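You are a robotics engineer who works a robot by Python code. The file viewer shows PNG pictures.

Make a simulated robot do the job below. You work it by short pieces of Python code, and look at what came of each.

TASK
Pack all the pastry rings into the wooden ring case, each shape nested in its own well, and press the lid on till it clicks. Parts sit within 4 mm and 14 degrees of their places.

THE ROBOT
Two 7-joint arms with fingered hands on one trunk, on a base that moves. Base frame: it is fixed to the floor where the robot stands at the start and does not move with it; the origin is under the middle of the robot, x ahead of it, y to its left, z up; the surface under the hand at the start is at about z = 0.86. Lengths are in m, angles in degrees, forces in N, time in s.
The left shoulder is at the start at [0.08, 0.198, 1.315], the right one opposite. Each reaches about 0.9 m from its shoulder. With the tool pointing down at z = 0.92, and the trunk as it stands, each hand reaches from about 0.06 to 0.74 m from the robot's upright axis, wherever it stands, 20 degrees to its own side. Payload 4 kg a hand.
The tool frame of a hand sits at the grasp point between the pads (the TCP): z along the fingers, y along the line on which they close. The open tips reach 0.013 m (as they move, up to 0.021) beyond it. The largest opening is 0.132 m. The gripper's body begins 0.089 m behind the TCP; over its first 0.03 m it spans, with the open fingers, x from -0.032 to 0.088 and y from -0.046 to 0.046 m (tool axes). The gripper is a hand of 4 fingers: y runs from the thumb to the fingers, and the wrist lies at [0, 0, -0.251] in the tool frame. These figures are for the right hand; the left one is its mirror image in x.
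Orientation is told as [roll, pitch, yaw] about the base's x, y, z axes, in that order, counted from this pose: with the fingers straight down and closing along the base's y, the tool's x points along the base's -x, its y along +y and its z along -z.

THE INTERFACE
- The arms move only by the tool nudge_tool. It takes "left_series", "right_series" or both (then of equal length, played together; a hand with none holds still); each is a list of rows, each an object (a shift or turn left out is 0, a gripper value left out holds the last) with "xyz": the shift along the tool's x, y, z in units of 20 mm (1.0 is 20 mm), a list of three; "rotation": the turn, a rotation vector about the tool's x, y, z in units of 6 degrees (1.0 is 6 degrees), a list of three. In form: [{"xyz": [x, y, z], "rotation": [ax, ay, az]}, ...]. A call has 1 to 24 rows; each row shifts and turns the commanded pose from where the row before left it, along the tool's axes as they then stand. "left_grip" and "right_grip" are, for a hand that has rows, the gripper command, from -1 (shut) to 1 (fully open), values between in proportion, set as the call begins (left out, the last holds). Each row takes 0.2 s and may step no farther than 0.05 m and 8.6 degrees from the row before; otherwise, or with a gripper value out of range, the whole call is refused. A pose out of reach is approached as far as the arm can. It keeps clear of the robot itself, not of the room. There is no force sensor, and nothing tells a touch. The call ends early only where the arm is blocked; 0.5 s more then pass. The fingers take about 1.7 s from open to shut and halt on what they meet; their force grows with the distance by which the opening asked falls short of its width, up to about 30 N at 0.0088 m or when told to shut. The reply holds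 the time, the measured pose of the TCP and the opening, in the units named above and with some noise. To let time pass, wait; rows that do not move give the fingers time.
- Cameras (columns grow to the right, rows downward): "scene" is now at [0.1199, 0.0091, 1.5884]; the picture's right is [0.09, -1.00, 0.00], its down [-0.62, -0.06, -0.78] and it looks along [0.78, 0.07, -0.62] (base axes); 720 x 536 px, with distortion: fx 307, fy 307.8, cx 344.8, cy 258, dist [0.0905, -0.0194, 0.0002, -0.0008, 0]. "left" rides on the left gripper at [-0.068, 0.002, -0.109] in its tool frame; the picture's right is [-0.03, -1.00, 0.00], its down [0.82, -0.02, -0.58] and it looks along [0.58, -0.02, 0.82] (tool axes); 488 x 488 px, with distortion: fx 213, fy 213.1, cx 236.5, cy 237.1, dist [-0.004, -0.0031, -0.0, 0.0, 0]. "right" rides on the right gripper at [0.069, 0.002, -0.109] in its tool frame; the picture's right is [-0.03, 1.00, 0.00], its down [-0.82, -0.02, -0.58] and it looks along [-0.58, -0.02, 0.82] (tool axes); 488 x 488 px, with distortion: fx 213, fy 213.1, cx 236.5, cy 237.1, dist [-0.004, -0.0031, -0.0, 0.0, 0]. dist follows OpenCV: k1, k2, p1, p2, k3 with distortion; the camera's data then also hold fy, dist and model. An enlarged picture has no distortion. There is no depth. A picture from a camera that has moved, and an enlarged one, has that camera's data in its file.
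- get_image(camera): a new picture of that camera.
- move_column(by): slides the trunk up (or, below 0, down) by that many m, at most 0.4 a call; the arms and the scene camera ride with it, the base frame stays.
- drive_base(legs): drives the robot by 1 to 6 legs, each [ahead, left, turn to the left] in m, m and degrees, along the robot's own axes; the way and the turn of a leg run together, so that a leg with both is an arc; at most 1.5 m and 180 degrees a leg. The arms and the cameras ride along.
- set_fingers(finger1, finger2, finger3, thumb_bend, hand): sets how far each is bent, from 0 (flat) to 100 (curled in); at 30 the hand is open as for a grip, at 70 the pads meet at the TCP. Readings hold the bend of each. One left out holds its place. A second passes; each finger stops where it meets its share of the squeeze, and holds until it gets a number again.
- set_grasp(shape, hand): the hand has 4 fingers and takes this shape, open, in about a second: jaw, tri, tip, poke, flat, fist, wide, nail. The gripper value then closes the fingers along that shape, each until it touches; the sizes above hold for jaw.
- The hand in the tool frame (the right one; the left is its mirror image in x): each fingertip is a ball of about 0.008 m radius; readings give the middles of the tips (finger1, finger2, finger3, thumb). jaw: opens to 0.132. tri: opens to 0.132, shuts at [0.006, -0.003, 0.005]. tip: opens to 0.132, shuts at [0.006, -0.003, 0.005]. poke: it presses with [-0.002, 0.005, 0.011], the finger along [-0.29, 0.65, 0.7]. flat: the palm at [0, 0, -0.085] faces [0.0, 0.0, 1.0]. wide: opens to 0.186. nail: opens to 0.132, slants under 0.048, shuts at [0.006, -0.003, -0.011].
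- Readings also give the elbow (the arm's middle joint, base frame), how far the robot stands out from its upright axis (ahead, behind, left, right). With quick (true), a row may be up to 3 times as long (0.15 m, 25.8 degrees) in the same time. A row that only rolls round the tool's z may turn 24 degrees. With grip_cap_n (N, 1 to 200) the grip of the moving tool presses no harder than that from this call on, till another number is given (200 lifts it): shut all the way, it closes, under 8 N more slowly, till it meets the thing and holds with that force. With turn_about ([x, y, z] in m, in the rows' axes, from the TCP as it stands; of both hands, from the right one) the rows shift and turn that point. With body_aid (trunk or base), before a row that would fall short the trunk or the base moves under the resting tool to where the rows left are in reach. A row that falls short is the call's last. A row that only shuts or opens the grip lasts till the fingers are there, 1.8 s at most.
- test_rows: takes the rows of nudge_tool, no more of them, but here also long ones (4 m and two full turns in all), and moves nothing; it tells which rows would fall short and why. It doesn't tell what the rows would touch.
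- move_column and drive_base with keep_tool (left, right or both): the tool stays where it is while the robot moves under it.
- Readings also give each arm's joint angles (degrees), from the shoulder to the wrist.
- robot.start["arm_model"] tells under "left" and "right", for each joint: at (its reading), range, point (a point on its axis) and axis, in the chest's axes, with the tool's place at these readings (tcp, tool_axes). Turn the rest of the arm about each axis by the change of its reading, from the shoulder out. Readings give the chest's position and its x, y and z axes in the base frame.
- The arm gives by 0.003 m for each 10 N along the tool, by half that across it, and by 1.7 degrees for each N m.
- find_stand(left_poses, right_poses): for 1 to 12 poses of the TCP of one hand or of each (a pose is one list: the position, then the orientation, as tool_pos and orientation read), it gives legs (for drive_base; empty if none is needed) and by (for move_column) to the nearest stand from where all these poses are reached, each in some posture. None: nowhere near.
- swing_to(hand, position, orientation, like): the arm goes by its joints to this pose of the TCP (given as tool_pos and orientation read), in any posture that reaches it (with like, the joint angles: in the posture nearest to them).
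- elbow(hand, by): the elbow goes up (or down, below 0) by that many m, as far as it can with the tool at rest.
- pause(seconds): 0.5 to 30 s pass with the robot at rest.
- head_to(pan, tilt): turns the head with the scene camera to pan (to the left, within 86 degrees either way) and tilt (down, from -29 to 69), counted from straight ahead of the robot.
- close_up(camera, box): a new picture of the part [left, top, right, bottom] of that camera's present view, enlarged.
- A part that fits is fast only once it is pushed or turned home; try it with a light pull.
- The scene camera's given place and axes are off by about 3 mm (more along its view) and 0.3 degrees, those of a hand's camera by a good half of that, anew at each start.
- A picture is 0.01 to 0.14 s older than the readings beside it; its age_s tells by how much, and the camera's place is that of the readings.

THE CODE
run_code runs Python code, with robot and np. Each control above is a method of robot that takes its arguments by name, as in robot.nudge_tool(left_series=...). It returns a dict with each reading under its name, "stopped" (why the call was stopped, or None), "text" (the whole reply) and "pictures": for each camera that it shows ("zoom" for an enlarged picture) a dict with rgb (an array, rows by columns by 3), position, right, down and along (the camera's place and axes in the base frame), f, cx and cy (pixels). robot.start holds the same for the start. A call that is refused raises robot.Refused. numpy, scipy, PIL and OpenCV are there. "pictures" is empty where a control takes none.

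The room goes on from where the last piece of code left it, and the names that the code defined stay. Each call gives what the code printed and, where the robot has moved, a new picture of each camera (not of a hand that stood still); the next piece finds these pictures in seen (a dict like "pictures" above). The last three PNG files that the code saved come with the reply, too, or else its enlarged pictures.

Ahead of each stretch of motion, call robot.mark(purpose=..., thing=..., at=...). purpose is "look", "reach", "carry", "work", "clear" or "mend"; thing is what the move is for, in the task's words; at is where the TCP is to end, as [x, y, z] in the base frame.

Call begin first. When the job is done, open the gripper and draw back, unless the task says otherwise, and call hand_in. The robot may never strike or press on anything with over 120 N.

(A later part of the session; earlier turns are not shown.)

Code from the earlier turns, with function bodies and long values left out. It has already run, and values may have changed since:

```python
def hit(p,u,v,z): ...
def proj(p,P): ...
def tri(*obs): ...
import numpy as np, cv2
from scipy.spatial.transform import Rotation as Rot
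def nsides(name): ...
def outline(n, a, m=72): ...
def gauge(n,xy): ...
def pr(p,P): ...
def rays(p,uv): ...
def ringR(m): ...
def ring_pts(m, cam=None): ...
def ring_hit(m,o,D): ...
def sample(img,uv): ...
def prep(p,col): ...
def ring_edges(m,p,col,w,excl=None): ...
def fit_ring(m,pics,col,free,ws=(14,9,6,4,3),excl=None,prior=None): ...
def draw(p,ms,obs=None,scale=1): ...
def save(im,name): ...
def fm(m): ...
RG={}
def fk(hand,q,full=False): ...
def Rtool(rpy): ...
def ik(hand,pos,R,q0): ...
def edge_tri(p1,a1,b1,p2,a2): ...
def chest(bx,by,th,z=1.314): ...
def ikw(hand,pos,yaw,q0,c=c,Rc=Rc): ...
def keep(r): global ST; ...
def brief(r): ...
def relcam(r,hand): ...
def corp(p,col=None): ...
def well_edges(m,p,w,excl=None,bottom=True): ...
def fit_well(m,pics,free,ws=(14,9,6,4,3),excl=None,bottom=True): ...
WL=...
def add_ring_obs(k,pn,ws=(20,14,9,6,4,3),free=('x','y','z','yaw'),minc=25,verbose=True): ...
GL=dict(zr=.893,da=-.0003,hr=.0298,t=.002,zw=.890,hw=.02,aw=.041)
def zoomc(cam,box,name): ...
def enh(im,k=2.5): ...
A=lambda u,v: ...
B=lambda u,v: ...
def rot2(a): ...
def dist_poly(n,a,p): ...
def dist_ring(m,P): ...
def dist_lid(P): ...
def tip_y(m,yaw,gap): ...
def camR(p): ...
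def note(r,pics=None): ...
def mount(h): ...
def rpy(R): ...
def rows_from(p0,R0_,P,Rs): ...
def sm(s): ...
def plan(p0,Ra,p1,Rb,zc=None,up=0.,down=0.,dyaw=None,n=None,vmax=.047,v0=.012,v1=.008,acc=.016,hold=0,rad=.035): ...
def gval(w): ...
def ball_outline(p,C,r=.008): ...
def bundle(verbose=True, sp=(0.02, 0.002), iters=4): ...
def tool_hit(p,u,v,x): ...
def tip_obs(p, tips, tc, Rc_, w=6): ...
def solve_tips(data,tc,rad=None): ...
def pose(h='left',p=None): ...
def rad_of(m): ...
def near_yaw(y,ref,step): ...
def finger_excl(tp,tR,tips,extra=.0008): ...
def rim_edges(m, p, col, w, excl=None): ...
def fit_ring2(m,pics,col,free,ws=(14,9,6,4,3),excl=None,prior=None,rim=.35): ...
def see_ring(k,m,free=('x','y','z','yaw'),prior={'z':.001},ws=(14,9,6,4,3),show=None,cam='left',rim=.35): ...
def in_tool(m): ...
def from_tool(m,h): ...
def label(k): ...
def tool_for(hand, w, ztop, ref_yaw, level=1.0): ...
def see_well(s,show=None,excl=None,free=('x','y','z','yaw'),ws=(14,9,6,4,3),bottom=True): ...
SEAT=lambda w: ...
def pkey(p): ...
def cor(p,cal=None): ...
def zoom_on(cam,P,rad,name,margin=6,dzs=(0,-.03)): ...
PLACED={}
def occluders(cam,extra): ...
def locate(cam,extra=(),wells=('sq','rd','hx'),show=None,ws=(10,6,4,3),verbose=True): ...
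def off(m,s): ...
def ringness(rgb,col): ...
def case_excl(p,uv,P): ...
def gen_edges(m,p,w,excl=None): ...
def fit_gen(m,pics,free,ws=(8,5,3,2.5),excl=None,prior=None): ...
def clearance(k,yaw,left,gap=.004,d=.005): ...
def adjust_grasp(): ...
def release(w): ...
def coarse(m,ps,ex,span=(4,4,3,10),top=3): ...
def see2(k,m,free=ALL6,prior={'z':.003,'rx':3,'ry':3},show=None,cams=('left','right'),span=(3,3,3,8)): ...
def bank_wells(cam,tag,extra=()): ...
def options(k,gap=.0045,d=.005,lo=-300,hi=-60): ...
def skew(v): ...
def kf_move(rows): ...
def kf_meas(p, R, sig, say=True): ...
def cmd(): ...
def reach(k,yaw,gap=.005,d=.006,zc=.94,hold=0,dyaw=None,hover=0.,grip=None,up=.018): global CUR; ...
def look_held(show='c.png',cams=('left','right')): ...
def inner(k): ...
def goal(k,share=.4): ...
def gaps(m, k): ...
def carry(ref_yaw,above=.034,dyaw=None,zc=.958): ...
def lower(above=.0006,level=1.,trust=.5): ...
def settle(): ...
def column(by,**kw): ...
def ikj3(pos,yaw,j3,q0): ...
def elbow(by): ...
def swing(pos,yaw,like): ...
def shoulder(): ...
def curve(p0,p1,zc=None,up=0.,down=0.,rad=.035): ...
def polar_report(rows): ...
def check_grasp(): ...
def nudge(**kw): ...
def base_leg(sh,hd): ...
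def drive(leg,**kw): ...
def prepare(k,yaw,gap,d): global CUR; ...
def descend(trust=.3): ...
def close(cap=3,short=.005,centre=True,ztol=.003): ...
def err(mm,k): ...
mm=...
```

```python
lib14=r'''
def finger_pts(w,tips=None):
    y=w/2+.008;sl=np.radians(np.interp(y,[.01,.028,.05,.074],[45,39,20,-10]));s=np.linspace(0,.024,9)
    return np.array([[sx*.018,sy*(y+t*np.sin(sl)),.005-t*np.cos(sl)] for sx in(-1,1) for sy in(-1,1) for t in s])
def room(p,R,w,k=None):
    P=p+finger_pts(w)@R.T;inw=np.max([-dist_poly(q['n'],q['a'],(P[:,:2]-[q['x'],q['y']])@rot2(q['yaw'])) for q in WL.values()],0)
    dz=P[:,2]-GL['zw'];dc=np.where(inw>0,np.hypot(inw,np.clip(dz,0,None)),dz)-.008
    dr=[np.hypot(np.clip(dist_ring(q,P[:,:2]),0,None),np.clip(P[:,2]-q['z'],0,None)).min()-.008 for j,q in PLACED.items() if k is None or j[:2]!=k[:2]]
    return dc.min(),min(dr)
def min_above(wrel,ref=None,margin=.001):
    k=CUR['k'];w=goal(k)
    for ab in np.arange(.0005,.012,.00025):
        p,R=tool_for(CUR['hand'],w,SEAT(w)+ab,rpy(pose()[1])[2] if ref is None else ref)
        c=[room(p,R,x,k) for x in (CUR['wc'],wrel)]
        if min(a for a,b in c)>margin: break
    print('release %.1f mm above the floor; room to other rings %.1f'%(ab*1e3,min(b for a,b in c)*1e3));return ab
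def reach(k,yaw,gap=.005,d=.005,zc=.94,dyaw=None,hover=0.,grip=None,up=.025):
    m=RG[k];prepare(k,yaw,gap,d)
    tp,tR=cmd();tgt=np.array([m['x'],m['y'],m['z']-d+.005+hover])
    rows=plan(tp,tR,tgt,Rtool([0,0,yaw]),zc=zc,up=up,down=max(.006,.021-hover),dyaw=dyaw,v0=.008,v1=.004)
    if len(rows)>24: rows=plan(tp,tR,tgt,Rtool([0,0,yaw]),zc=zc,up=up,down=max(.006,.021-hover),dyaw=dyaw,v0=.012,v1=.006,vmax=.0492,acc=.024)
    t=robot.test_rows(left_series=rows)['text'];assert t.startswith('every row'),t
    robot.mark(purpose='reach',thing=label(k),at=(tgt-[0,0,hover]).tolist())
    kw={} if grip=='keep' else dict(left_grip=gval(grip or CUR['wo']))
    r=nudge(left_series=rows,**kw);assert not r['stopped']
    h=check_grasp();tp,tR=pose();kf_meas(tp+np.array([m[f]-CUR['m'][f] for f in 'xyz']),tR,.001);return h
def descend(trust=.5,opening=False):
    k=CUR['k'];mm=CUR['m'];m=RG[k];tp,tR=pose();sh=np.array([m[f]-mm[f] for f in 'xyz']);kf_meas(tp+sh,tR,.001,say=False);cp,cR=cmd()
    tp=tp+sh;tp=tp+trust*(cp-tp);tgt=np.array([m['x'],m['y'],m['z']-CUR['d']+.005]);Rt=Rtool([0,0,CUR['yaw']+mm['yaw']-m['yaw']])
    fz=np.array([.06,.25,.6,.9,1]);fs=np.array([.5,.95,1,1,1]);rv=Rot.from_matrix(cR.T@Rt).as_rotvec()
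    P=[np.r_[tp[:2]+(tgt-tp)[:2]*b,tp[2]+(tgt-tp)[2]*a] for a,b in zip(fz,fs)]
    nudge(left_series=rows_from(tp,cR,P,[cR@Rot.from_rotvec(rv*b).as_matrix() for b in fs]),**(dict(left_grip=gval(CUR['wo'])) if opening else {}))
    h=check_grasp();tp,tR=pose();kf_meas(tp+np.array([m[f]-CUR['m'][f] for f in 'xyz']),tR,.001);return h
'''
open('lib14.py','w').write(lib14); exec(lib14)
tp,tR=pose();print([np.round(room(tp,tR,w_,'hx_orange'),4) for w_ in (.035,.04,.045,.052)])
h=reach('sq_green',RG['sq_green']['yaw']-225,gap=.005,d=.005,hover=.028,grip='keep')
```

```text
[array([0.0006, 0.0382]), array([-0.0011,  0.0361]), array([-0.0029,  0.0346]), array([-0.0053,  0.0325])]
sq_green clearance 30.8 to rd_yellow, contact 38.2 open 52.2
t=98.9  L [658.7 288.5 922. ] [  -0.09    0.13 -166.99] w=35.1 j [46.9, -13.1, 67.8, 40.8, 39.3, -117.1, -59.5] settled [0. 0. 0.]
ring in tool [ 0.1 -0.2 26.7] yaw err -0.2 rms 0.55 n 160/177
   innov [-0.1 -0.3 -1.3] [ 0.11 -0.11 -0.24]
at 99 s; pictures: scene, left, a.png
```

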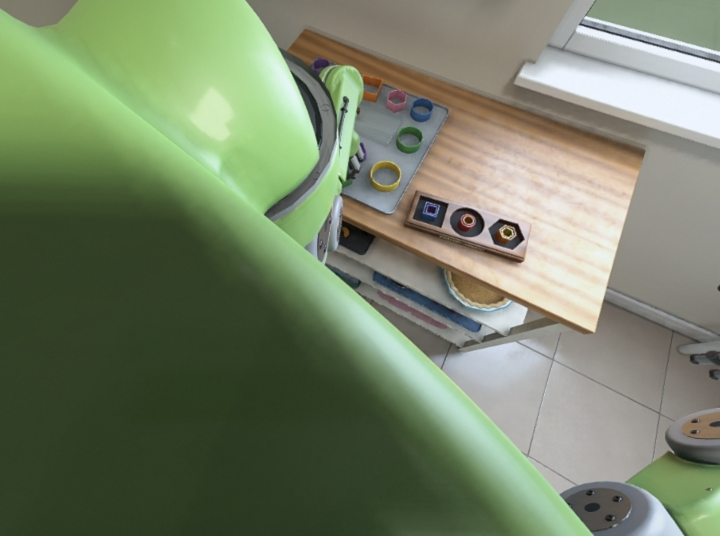

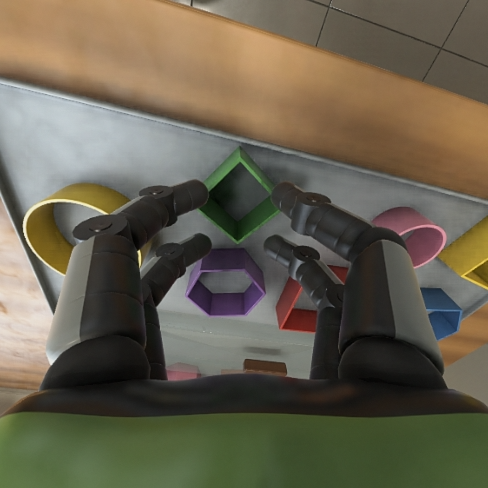

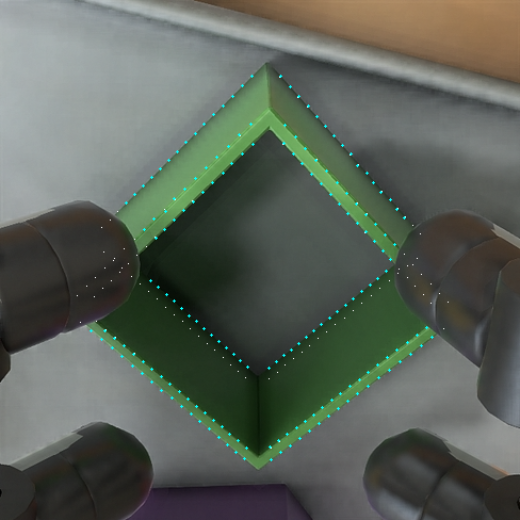

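```python
h=descend(opening=True)
if np.abs(h[:2]).max()<.003 and abs(h[2])<.004:
    if close(ztol=.002): mm=carry(-215)
```

```text
t=100.2  L [659.2 288.8 895.8] [  -0.06    0.   -166.93] w=52.1 j [47.1, -11.0, 63.2, 40.0, 36.7, -112.3, -62.2] settled [0. 0. 0.]
ring in tool [-1.3  1.   0.2] yaw err -0.2 rms 0.70 n 193/218
   innov [ 0.9  1.2 -0.1] [ 0.05  0.01 -0.15]
t=101.4  L [659.  288.6 895.8] [  -0.07    0.05 -166.94] w=35.3 j [47.1, -11.1, 63.2, 40.1, 36.7, -112.3, -62.2] settled [0. 0. 0.]
tips [ 24.9   4.8  24.9   5.1 -24.    4.7 -24.7   5.4]
held [ 0.   0.4 -0.3] x=659.1 y=288.2 z=896.1 a=23.9 h=29.7 t=2.1 yaw=58.2 rx=0.3 ry=-0.8 rms=0.55 n=178/197
t=104.1  L [681.5  13.3 931.9] [  0.09   0.07 144.68] w=34.1 j [9.9, -11.3, 67.9, 39.4, 39.9, -117.8, -70.3] settled [0. 0. 0.]
tips [ 24.9   4.8  24.9   5.1 -24.    4.7 -24.2   5.1]
locate left [ 0.29 -0.2  -0.34  0.11  0.01 -0.09] {'sq': 29, 'rd': 27, 'hx': 0} rms 0.14
   innov [-0.9 -0.7 -0.3] [-0.09  0.12 -0.05]
sq_green off top (-0.9,-0.5) bottom (-1.0,-0.5) above floor 33.8 yaw 0.4 tilt (-0.0,0.2) rms 0.53 n 275/313 in tool [ 0.1  0.5 -0.3]
room inner/well (np.float64(1.6), np.float64(15.8))
at 104 s; pictures: scene, left, a.png, c.png
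```

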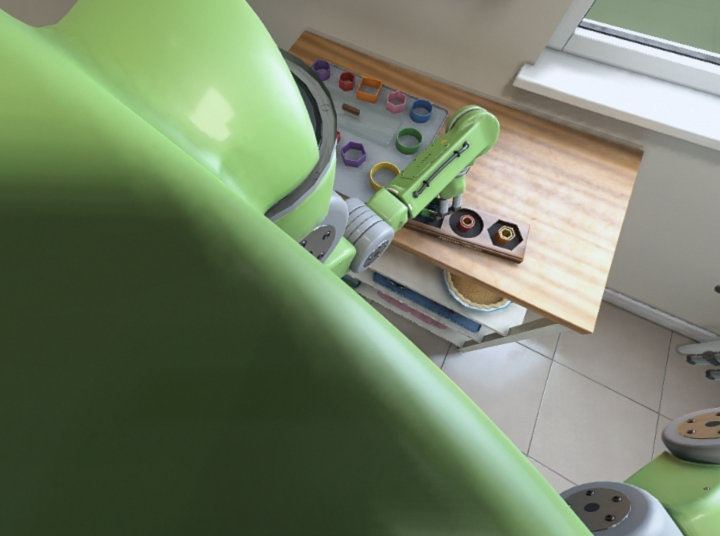

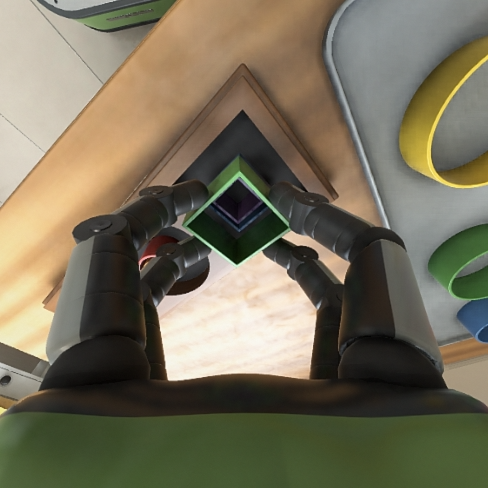

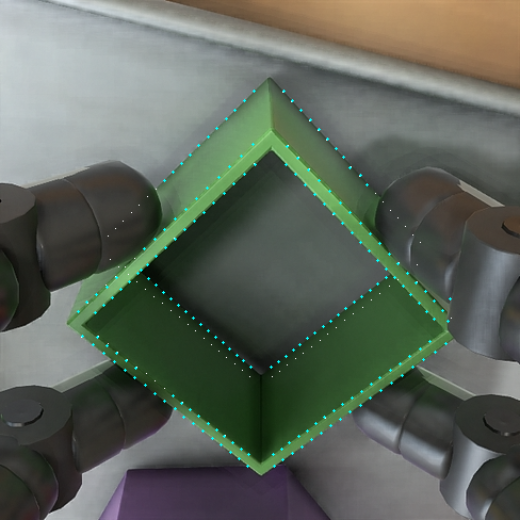

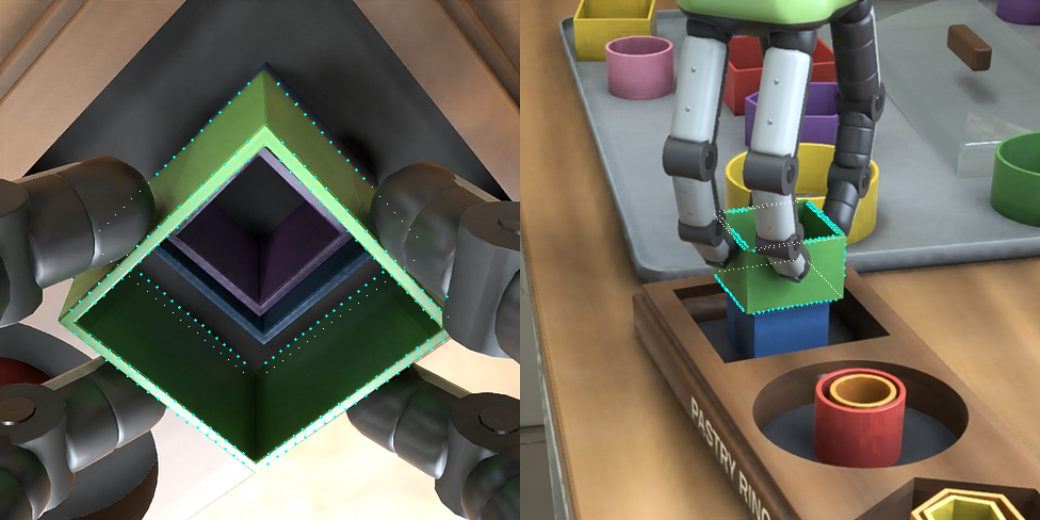

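```python
ab=min_above(.0485);mm=lower(above=ab,trust=.6)
```

```text
release 3.5 mm above the floor; room to other rings 35.6
t=106.2  L [683.3  15.4 902.4] [  0.23   0.15 144.77] w=34.1 j [10.2, -9.5, 62.7, 38.9, 36.9, -112.3, -73.5] settled [0. 0. 0.]
locate left [-0.72 -0.56 -0.26  0.19  0.05 -0.02] {'sq': 32, 'rd': 33, 'hx': 0} rms 0.13
   innov [-0.   0.6  0.3] [-0.1   0.25 -0.06]
sq_green off top (0.2,1.0) bottom (0.0,1.0) above floor 3.8 yaw 0.5 tilt (-0.1,0.2) rms 0.53 n 241/262 in tool [ 0.2  0.5 -0.2]
room inner/well (np.float64(2.2), np.float64(15.9))
at 106 s; pictures: scene, left, c.png
```

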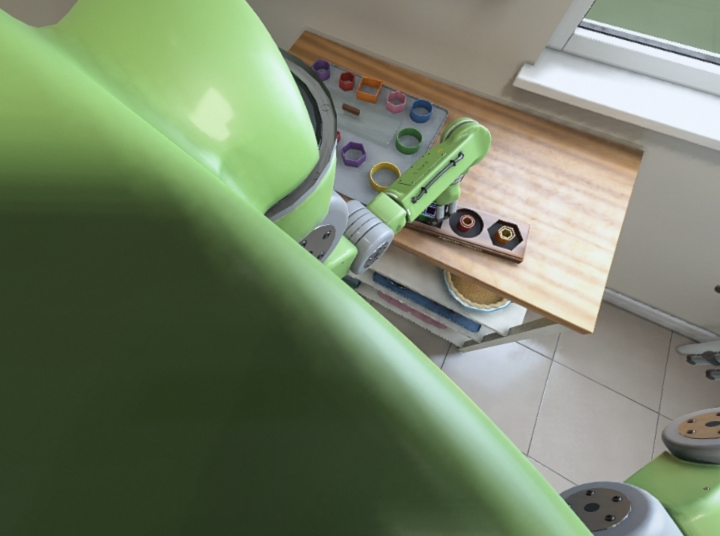

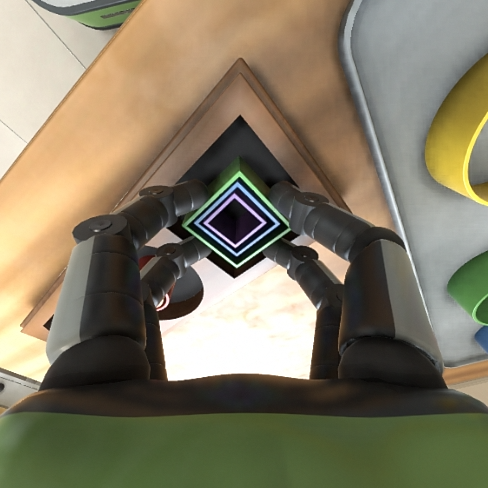

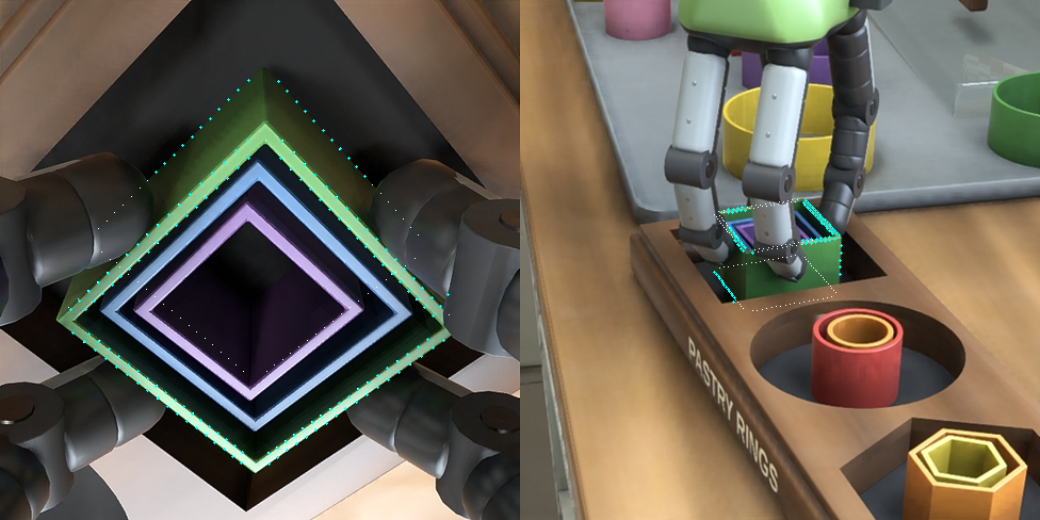

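```python
mm=release(.0485)
```

```text
t=107.7  L [683.   15.1 902.6] [  0.22   0.15 144.77] w=48.3 j [10.1, -9.6, 62.8, 39.0, 37.0, -112.4, -73.4] settled [0. 0. 0.]
PLACED sq_green off top (-0.4,0.7) bottom (-0.6,0.9) above floor 0.3 yaw 0.8 tilt (0.3,0.3) rms 0.49 n 268/295
   inner sq_blue off top (1.8,0.9) bottom (1.8,0.9) above floor 0.2 yaw 1.3 tilt (0.0,0.0) rms 1.03 n 103/147
at 108 s; pictures: scene, left, c.png
```

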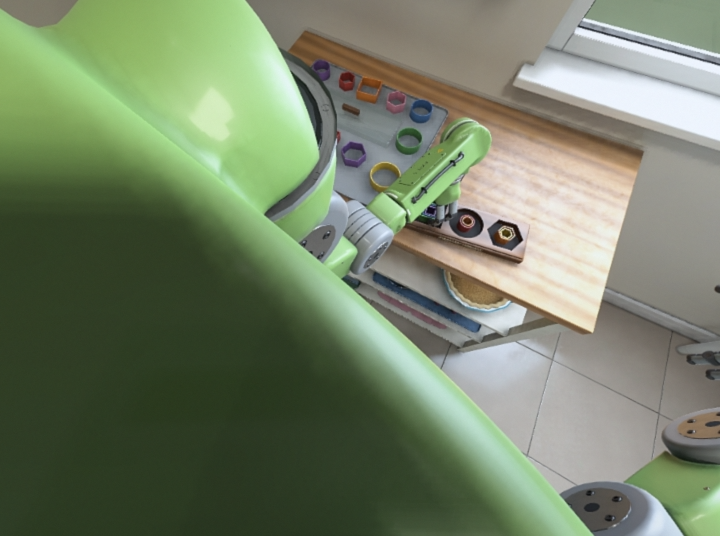

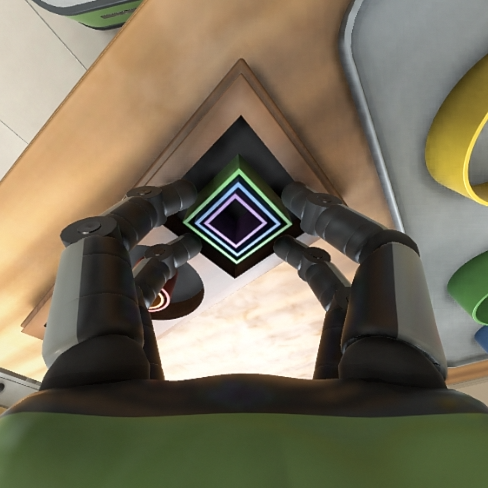

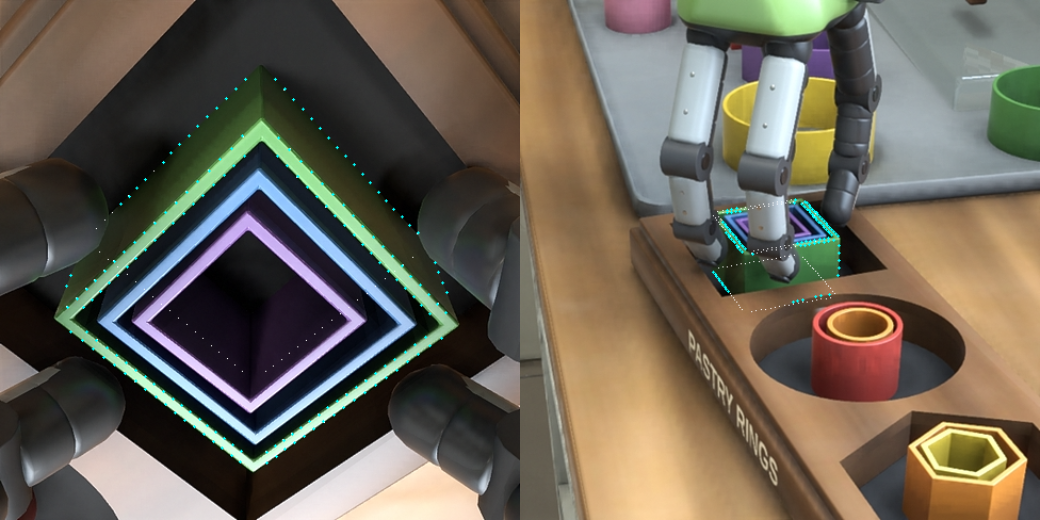

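```python
PLACED['sq_blue'].update(x=WL['sq']['x']-.0002,y=WL['sq']['y']+.0005)
def settle():
    k=CUR['k'];g=dict(CUR['m'],rx=0,ry=0,z=SEAT(WL[k[:2]]));locate('left',[g],verbose=False);locate('right',[g],verbose=False)
    mm=see2(k,g,show='d.png',prior={'z':.002,'rx':1,'ry':1});PLACED[k]=mm;print('PLACED',k,off(mm,k[:2]));return mm
def fetch(k,yaw,ref,gap=.005,d=.005,**kw):
    h=reach(k,yaw,gap=gap,d=d,**kw)
    if np.abs(h[:2]).max()<.004 and abs(h[2]-(.005-d))<.005 and CUR['m']['cnt']>.6*CUR['m']['of']:
        if close(ztol=.0018): return carry(ref)
    print('CHECK')
mm=fetch('rd_pink',-195,-205)
```

```text
rd_pink clearance 16.4 to sq_yellow, contact 36.6 open 48.4
t=111.5  L [661.6 435.3 895.5] [ -0.17  -0.17 164.96] w=48.4 j [62.6, 12.7, 44.8, 30.7, 33.9, -106.9, -108.5] settled [0. 0. 0.]
ring in tool [ 1.  -0.   0.2] yaw err -0.0 rms 0.46 n 194/218
   innov [-1.   0.2  0.2] [ 0.21  0.12 -0.04]
t=112.8  L [661.3 435.2 895.2] [ -0.12  -0.2  164.97] w=34.2 j [62.6, 12.8, 44.8, 30.7, 33.9, -106.9, -108.5] settled [0. 0. 0.]
tips [ 24.5   4.3  24.9   5.5 -24.6   5.1 -24.2   5.3]
held [ 0.8  0.3 -0.2] x=662.0 y=434.7 z=895.5 a=23.9 h=29.7 t=2.1 yaw=0.0 rx=0.3 ry=0.5 rms=0.39 n=188/202
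t=117.0  L [700.1 -84.6 933.7] [ -0.3   -0.05 155.21] w=33.0 j [-1.0, 4.1, 61.1, 26.9, 36.4, -112.2, -52.0] settled [0. 0. 0.]
tips [ 24.5   4.3  24.1   4.5 -24.6   5.1 -24.2   5.3]
locate left [-0.93 -1.24  0.07  0.   -0.01 -0.01] {'sq': 75, 'rd': 41, 'hx': 2} rms 0.20
   innov [ 0.9 -0.2  0.7] [ 0.28 -0.07  0.21]
rd_pink off top (1.2,0.1) bottom (1.2,0.1) above floor 34.5 yaw 0.0 tilt (-0.0,-0.0) rms 0.41 n 257/281 in tool [ 1.   0.1 -0.1]
room inner/well (np.float64(1.7), np.float64(20.9))
at 117 s; pictures: scene, left, a.png, c.png
```

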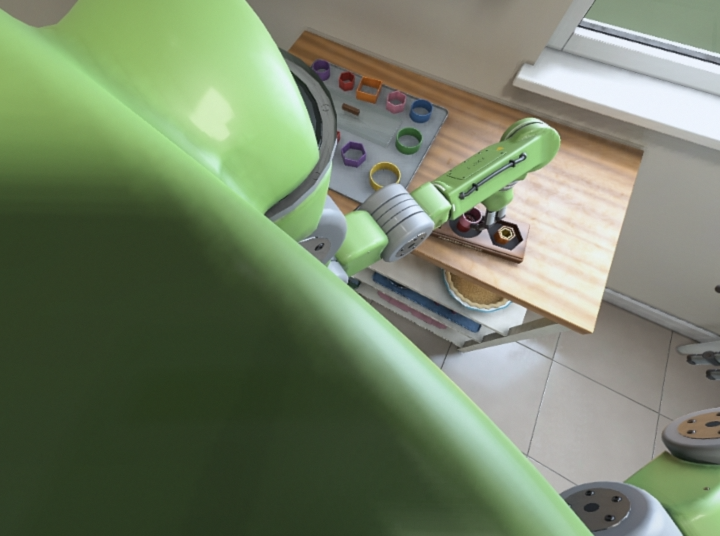

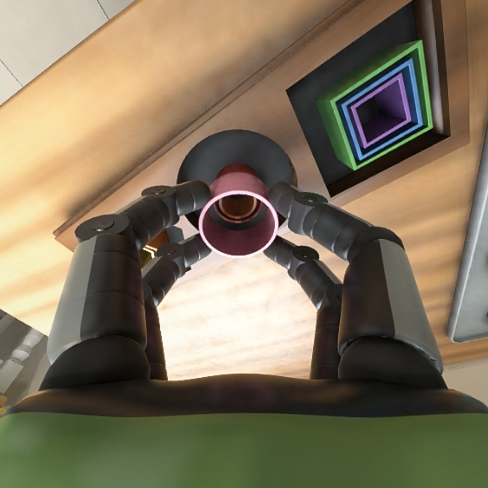

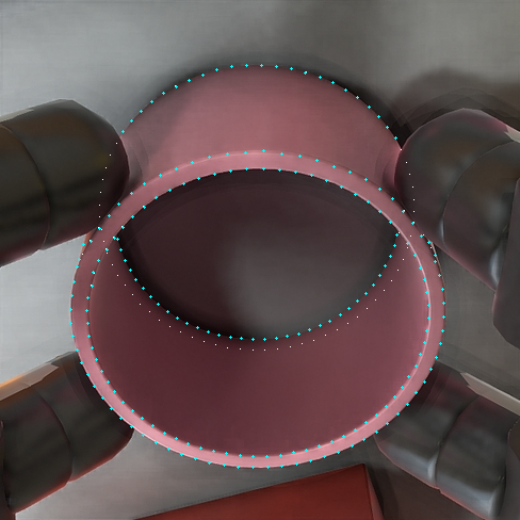

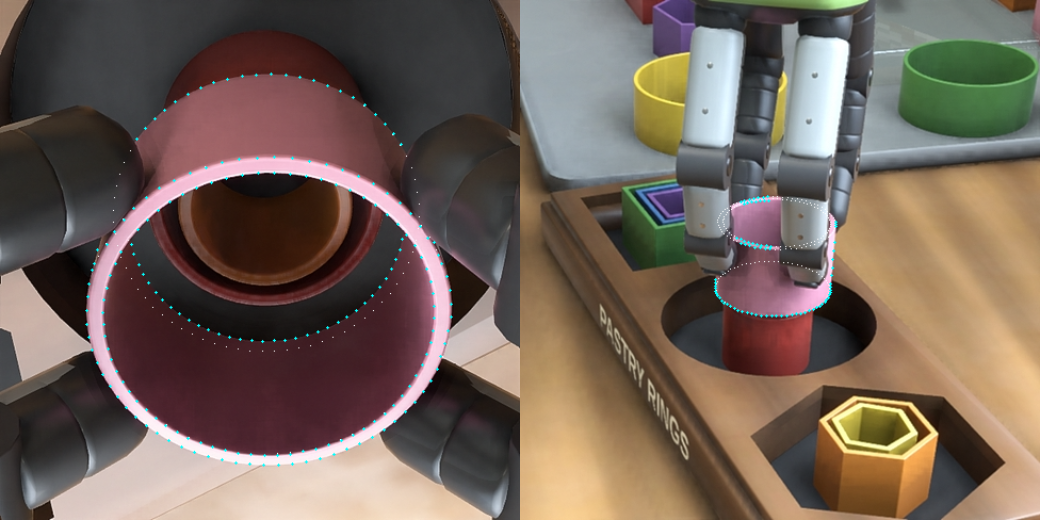

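```python
def put(wrel,tol=.0016,trust=.6):
    k=CUR['k'];ab=min_above(wrel);mm=lower(above=ab,trust=trust);w=WL[k[:2]]
    hi=mm['z']-SEAT(w)-ab
    if mm['cnt']>.6*mm['of'] and err(mm,k)<tol and -.0012<hi<.002 and np.hypot(mm['rx'],mm['ry'])<2: return release(wrel)
    print('NOT RELEASED',err(mm,k),hi);CUR['ab']=ab
mm=put(.046)
```

```text
release 0.5 mm above the floor; room to other rings 25.2
t=119.1  L [697.8 -85.  898.6] [ -0.24   0.04 155.26] w=33.2 j [-1.0, 6.1, 55.1, 26.6, 33.4, -106.1, -54.9] settled [0. 0. 0.]
locate left [0.01 1.13 0.11 0.18 0.02 0.04] {'sq': 49, 'rd': 41, 'hx': 6} rms 0.17
   innov [ 0.9 -0.1  0.2] [0.1  0.03 0.1 ]
rd_pink off top (0.7,-0.1) bottom (0.9,0.0) above floor 0.5 yaw 0.0 tilt (0.3,-0.3) rms 0.46 n 212/218 in tool [ 1.   0.3 -0. ]
room inner/well (np.float64(1.9), np.float64(21.2))
t=120.3  L [698.9 -85.6 898.4] [ -0.23  -0.05 155.21] w=46.7 j [-0.9, 5.9, 55.1, 26.7, 33.3, -106.0, -55.1] settled [0. 0. 0.]
PLACED rd_pink off top (0.5,1.1) bottom (0.4,1.1) above floor 0.3 yaw 0.0 tilt (0.1,0.2) rms 0.48 n 214/237
at 120 s; pictures: scene, left, c.png, d.png
```

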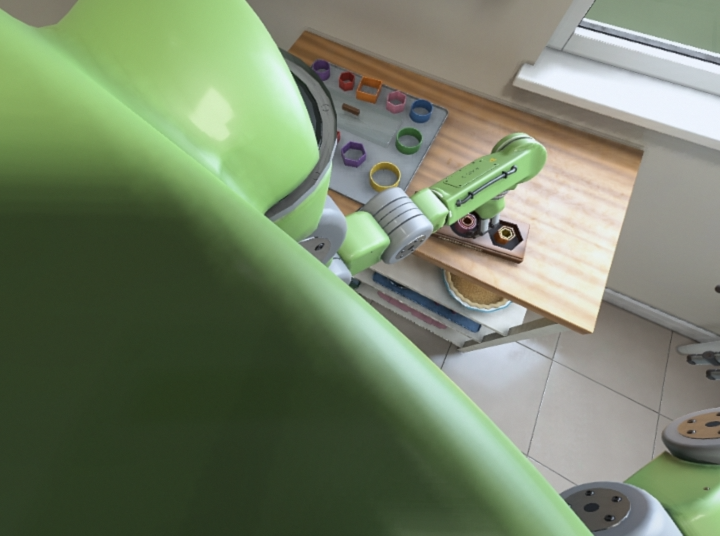

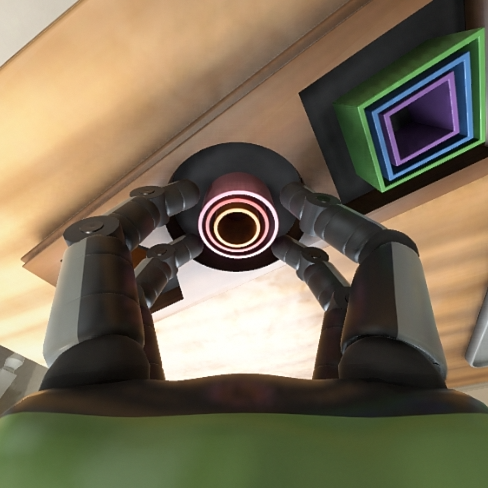

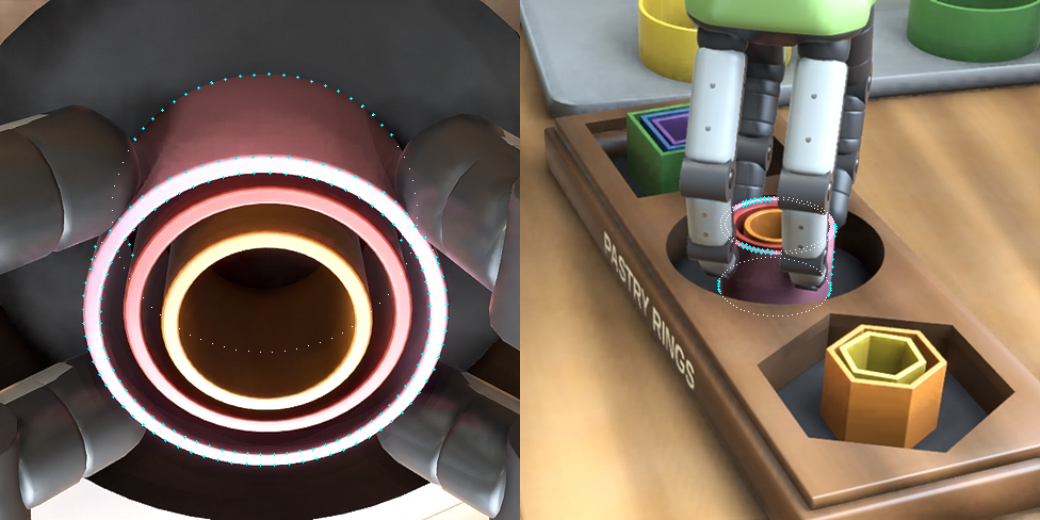

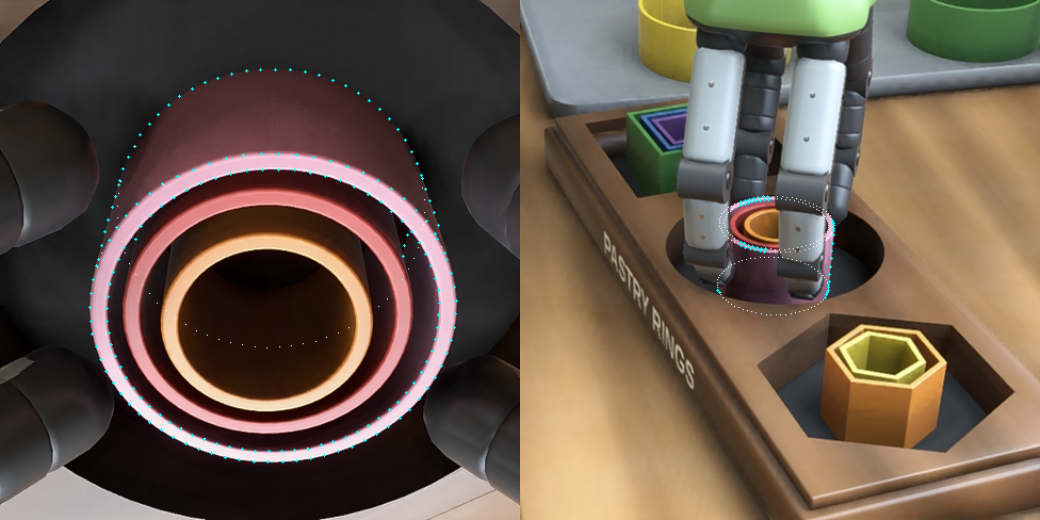

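```python
def fetch2(k,yaw,ref,gap=.005,d=.005,grip='keep',**kw):
    h=reach(k,yaw,gap=gap,d=d,hover=.028,grip=grip,**kw)
    if np.abs(h[:2]).max()<.008 and CUR['m']['cnt']>.6*CUR['m']['of']:
        h=descend(opening=True)
        if np.abs(h[:2]).max()<.004 and abs(h[2]-(.005-d))<.005 and CUR['m']['cnt']>.6*CUR['m']['of']:
            if close(ztol=.0018): return carry(ref)
    print('CHECK')
mm=fetch2('sq_yellow',RG['sq_yellow']['yaw']-135,-215)
```

```text
sq_yellow clearance 21.4 to hx_blue, contact 52.2 open 66.4
t=124.8  L [652.6 532.9 922. ] [   0.14    0.11 -146.18] w=46.8 j [71.2, 33.7, 33.0, 17.2, 31.5, -100.9, -71.0] settled [0. 0. 0.]
ring in tool [ 0.8 -0.1 27.5] yaw err -0.2 rms 0.49 n 166/181
   innov [-0.7 -0.5 -0.5] [-0.06 -0.17 -0.2 ]
t=126.1  L [653.5 534.1 895. ] [   0.14    0.11 -146.17] w=65.2 j [71.2, 38.4, 24.6, 16.4, 28.8, -94.7, -73.8] settled [0. 0. 0.]
ring in tool [-0.7  1.   0. ] yaw err -0.1 rms 0.44 n 198/221
   innov [-0.1  1.1 -0.1] [-0.06 -0.17 -0.21]
t=127.8  L [653.7 534.1 895.2] [   0.12    0.13 -146.14] w=48.0 j [71.2, 38.5, 24.5, 16.4, 28.8, -94.7, -73.7] settled [0. 0. 0.]
tips [ 32.4   4.6  30.6   4.  -32.3   4.5 -31.7   5.4]
held [-0.  -0.2  0.1] x=653.6 y=534.3 z=895.1 a=28.9 h=29.7 t=2.1 yaw=-11.0 rx=0.1 ry=-0.6 rms=0.49 n=176/200
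t=132.2  L [682.4  13.6 933.7] [  0.03   0.06 144.9 ] w=48.0 j [10.0, -11.8, 69.9, 37.2, 39.3, -116.8, -70.7] settled [0. 0. 0.]
tips [ 30.5   5.7  30.6   4.  -32.3   4.5 -31.7   6. ]
locate left [ 0.68 -0.71 -0.31  0.08  0.08 -0.  ] {'sq': 32, 'rd': 28, 'hx': 0} rms 0.19
   innov [0.5 0.8 0.8] [0.04 0.   0.31]
sq_yellow off top (0.6,0.9) bottom (0.4,1.0) above floor 34.9 yaw 0.2 tilt (0.1,0.3) rms 0.44 n 287/317 in tool [ 0.3 -0.3  0.1]
room inner/well (np.float64(1.7), np.float64(11.1))
at 132 s; pictures: scene, left, a.png, c.png
```

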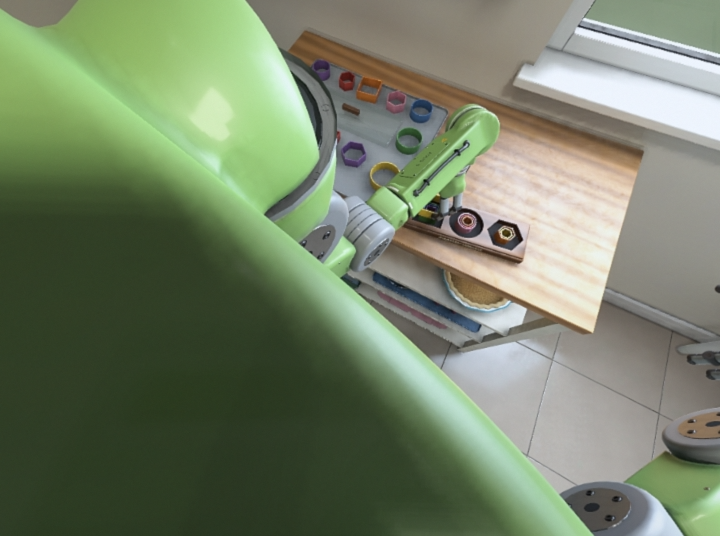

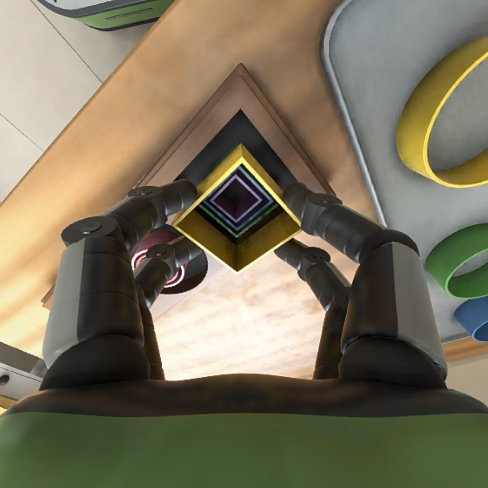

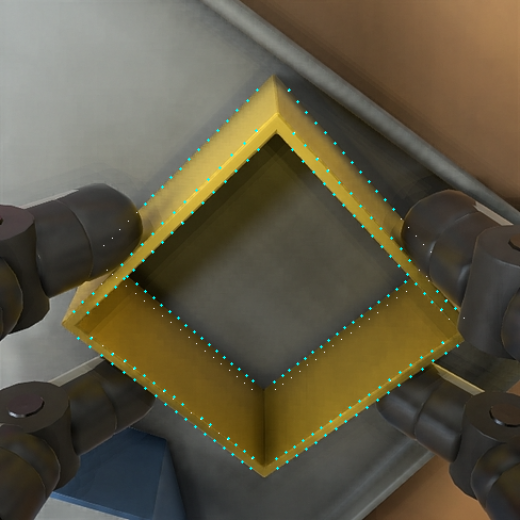

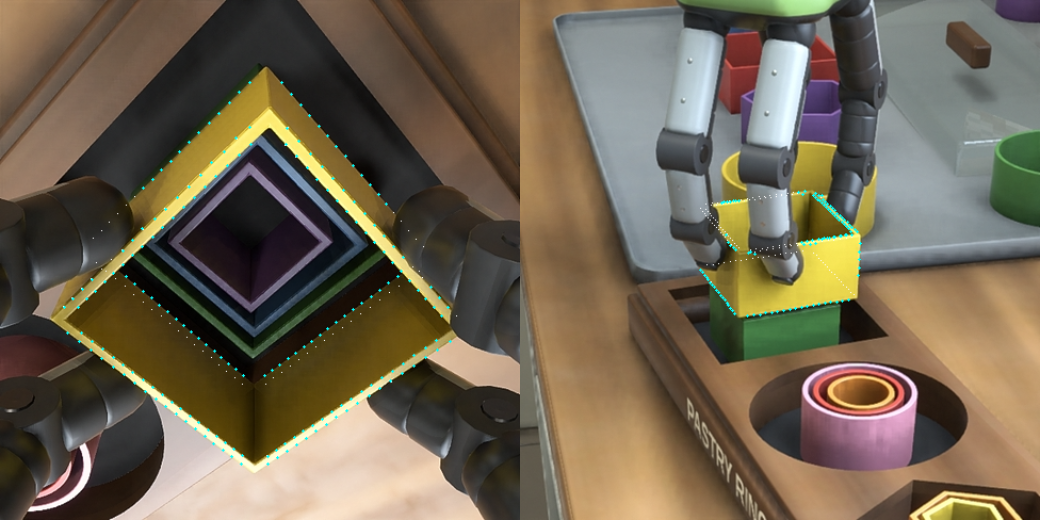

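```python
mm=put(.061)
for j in ('hx_red','hx_pink','rd_purple','sq_orange','rd_blue','rd_green'): options(j)
```

```text
release 4.5 mm above the floor; room to other rings 28.7
t=134.3  L [681.2  13.8 903.7] [ -0.     0.12 144.95] w=47.6 j [9.9, -10.2, 64.8, 36.9, 36.3, -111.3, -73.5] settled [0. 0. 0.]
locate left [ 0.66 -0.29  1.08  0.12 -0.02 -0.05] {'sq': 20, 'rd': 34, 'hx': 0} rms 0.20
   innov [ 0.3  0.1 -0.4] [0.02 0.33 0.06]
sq_yellow off top (-0.1,0.1) bottom (-0.2,0.3) above floor 3.8 yaw 0.6 tilt (0.3,0.3) rms 0.43 n 251/272 in tool [ 0.2 -0.   0.2]
room inner/well (np.float64(2.3), np.float64(11.4))
t=135.8  L [681.1  13.7 904.1] [  0.03   0.15 144.95] w=61.3 j [9.9, -10.2, 64.9, 36.9, 36.4, -111.4, -73.5] settled [0. 0. 0.]
PLACED sq_yellow off top (0.1,0.4) bottom (-0.0,0.5) above floor 0.4 yaw 0.8 tilt (0.3,0.3) rms 0.31 n 276/287
hx_red 24 -287 flat 7 | -257 corner 13 | -227 flat 4(sq_or) | -197 corner -0(sq_or) | -167 flat -0(sq_or) | -137 corner 0(sq_or) | -107 flat 7 | -77 corner 13
hx_pink 29 -281 flat 2(lid) | -251 corner 5(lid) | -221 flat 5 | -191 corner 1(rd_bl) | -161 flat -2(rd_bl) | -131 corner 6 | -101 flat 2(lid) | -71 corner 5(lid)
rd_purple 29 -285  14 | -270  13 | -255  18 | -240  14 | -225  12 | -210  17 | -195  17 | -180  21 | -165  19 | -150  17 | -135  23 | -120  21 | -105  14 | -90  13 | -75  18
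sq_orange 34 -259 flat 4(lid) | -214 corner 3(hx_re) | -169 flat 2(hx_re) | -124 corner 4(lid) | -79 flat 4(lid)
rd_blue 34 -285  14 | -270  15 | -255  23 | -240  21 | -225  11 | -210  4(hx_pi) | -195  -1(hx_pi) | -180  2(hx_pi) | -165  2(hx_pi) | -150  -1(hx_pi) | -135  4(hx_pi) | -120  15 | -105  14 | -90  15 | -75  23
rd_green 39 -285  12 | -270  24 | -255  14 | -240  5(lid) | -225  -2(lid) | -210  -5(lid) | -195  -6(lid) | -180  -4(lid) | -165  -5(lid) | -150  -5(lid) | -135  -3(lid) | -120  3(lid) | -105  12 | -90  24 | -75  14
at 136 s; pictures: scene, left, c.png, d.png
```

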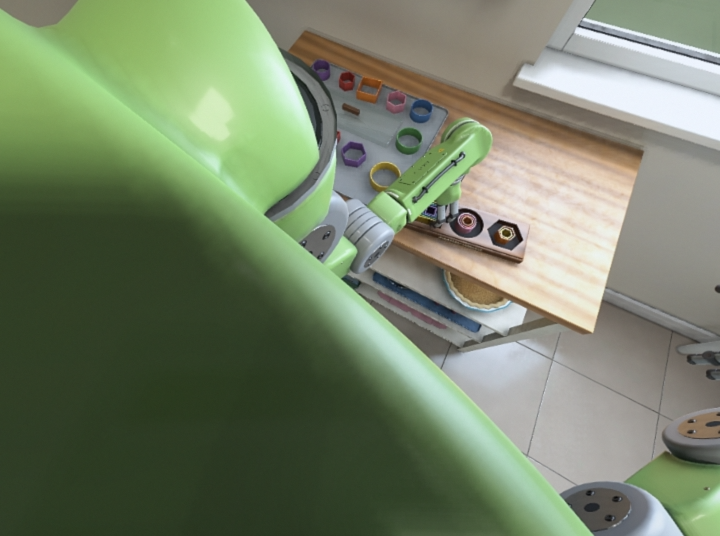

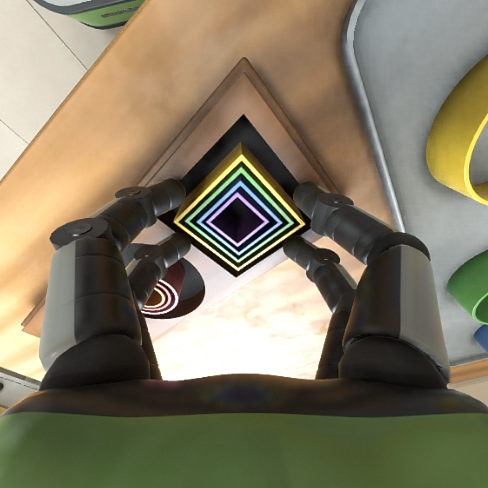

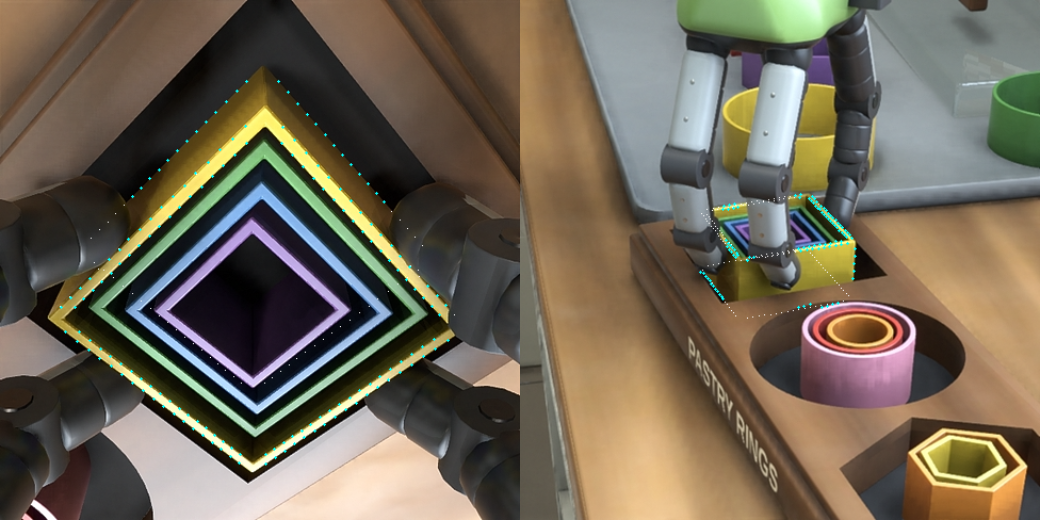

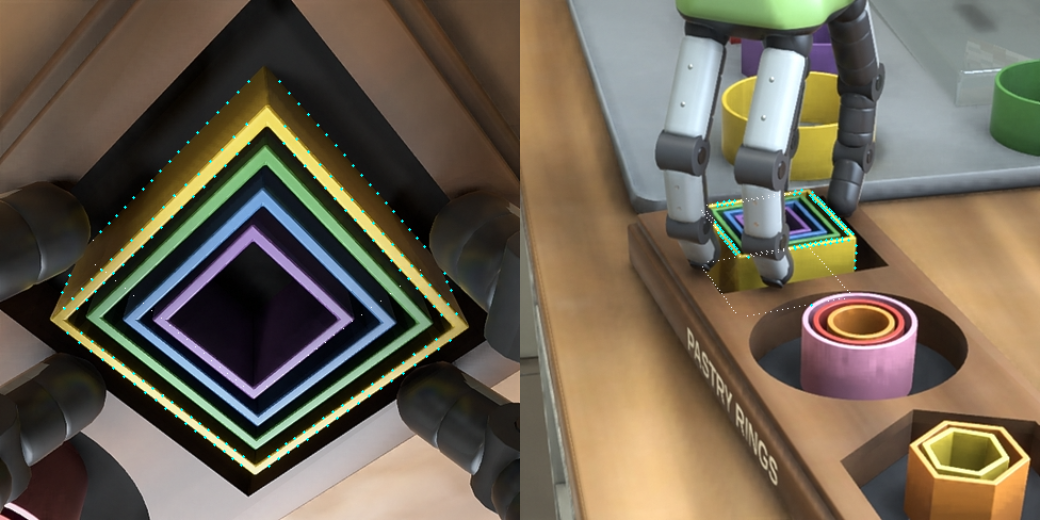

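```python
k='hx_red';m=RG[k];yaw=m['yaw']-300;prepare(k,yaw,.005,.005)
leg,nb,back=base_leg([.452,.33],-40);P=back([m['x'],m['y'],.98]);print(leg,nb,P,shoulder())
tp,tR=cmd();rows=plan(tp,tR,P,Rtool([0,0,yaw-leg[2]]),zc=.98,up=.027,down=0,v0=.008,rad=.15);t=robot.test_rows(left_series=rows)['text'];print(len(rows),polar_report(rows),t[:30]);assert t.startswith('every')
robot.mark(purpose='reach',thing=label(k),at=[m['x'],m['y'],.895])
r=nudge(left_series=rows);assert not r['stopped']
r=drive(leg);assert not r['stopped']
r=column(-.05)
tp,tR=pose();print(tp-[m['x'],m['y'],0],rpy(tR)[2]-yaw)
h=check_grasp()
```

```text
hx_red clearance 12.7 to lid, contact 36.8 open 48.4
[0.00021800950935361153, 0.29554094898894884, -14.899999999999999] [0.2643 0.2316] [0.7575 0.3991 0.98  ] [0.2592 0.1279]
12 0.44/10/918 0.44/11/948 0.44/16/967 0.45/22/975 0.47/27/979 0.48/33/980 0.50/38/980 0.52/42/980 0.54/47/980 0.55/50/980 0.56/52/980 0.57/54/980 every row is in reach
left fin
t=139.2  L [757.9 399.  980.2] [  0.11   0.17 118.49] w=61.3 j [53.6, 31.2, 36.9, 26.7, 39.0, -116.3, -141.1] settled [0. 0. 0.]
142.0 None [0.2622, 0.231, -39.7] [0.9986, 0.4651, 0.9773] [0.1, 0.1, 103.8] right [0.5979, -0.3499, 1.0919] shoulder [0.4493 0.3324]
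   innov [-0.7 -0.7  1.6] [ 0.06 -0.09  0.13]
143.2 None [0.9978, 0.4642, 0.9297] [0.5966, -0.3507, 1.0426] [0.2635, 0.2306, 1.3663] [-0.775, 0.065]
[-0.0022 -0.0005  0.9293] 360.5253340044795
ring in tool [-0.1 -1.5 35.3] yaw err 0.5 rms 0.55 n 203/223
at 143 s; pictures: scene, right, left, a.png
```

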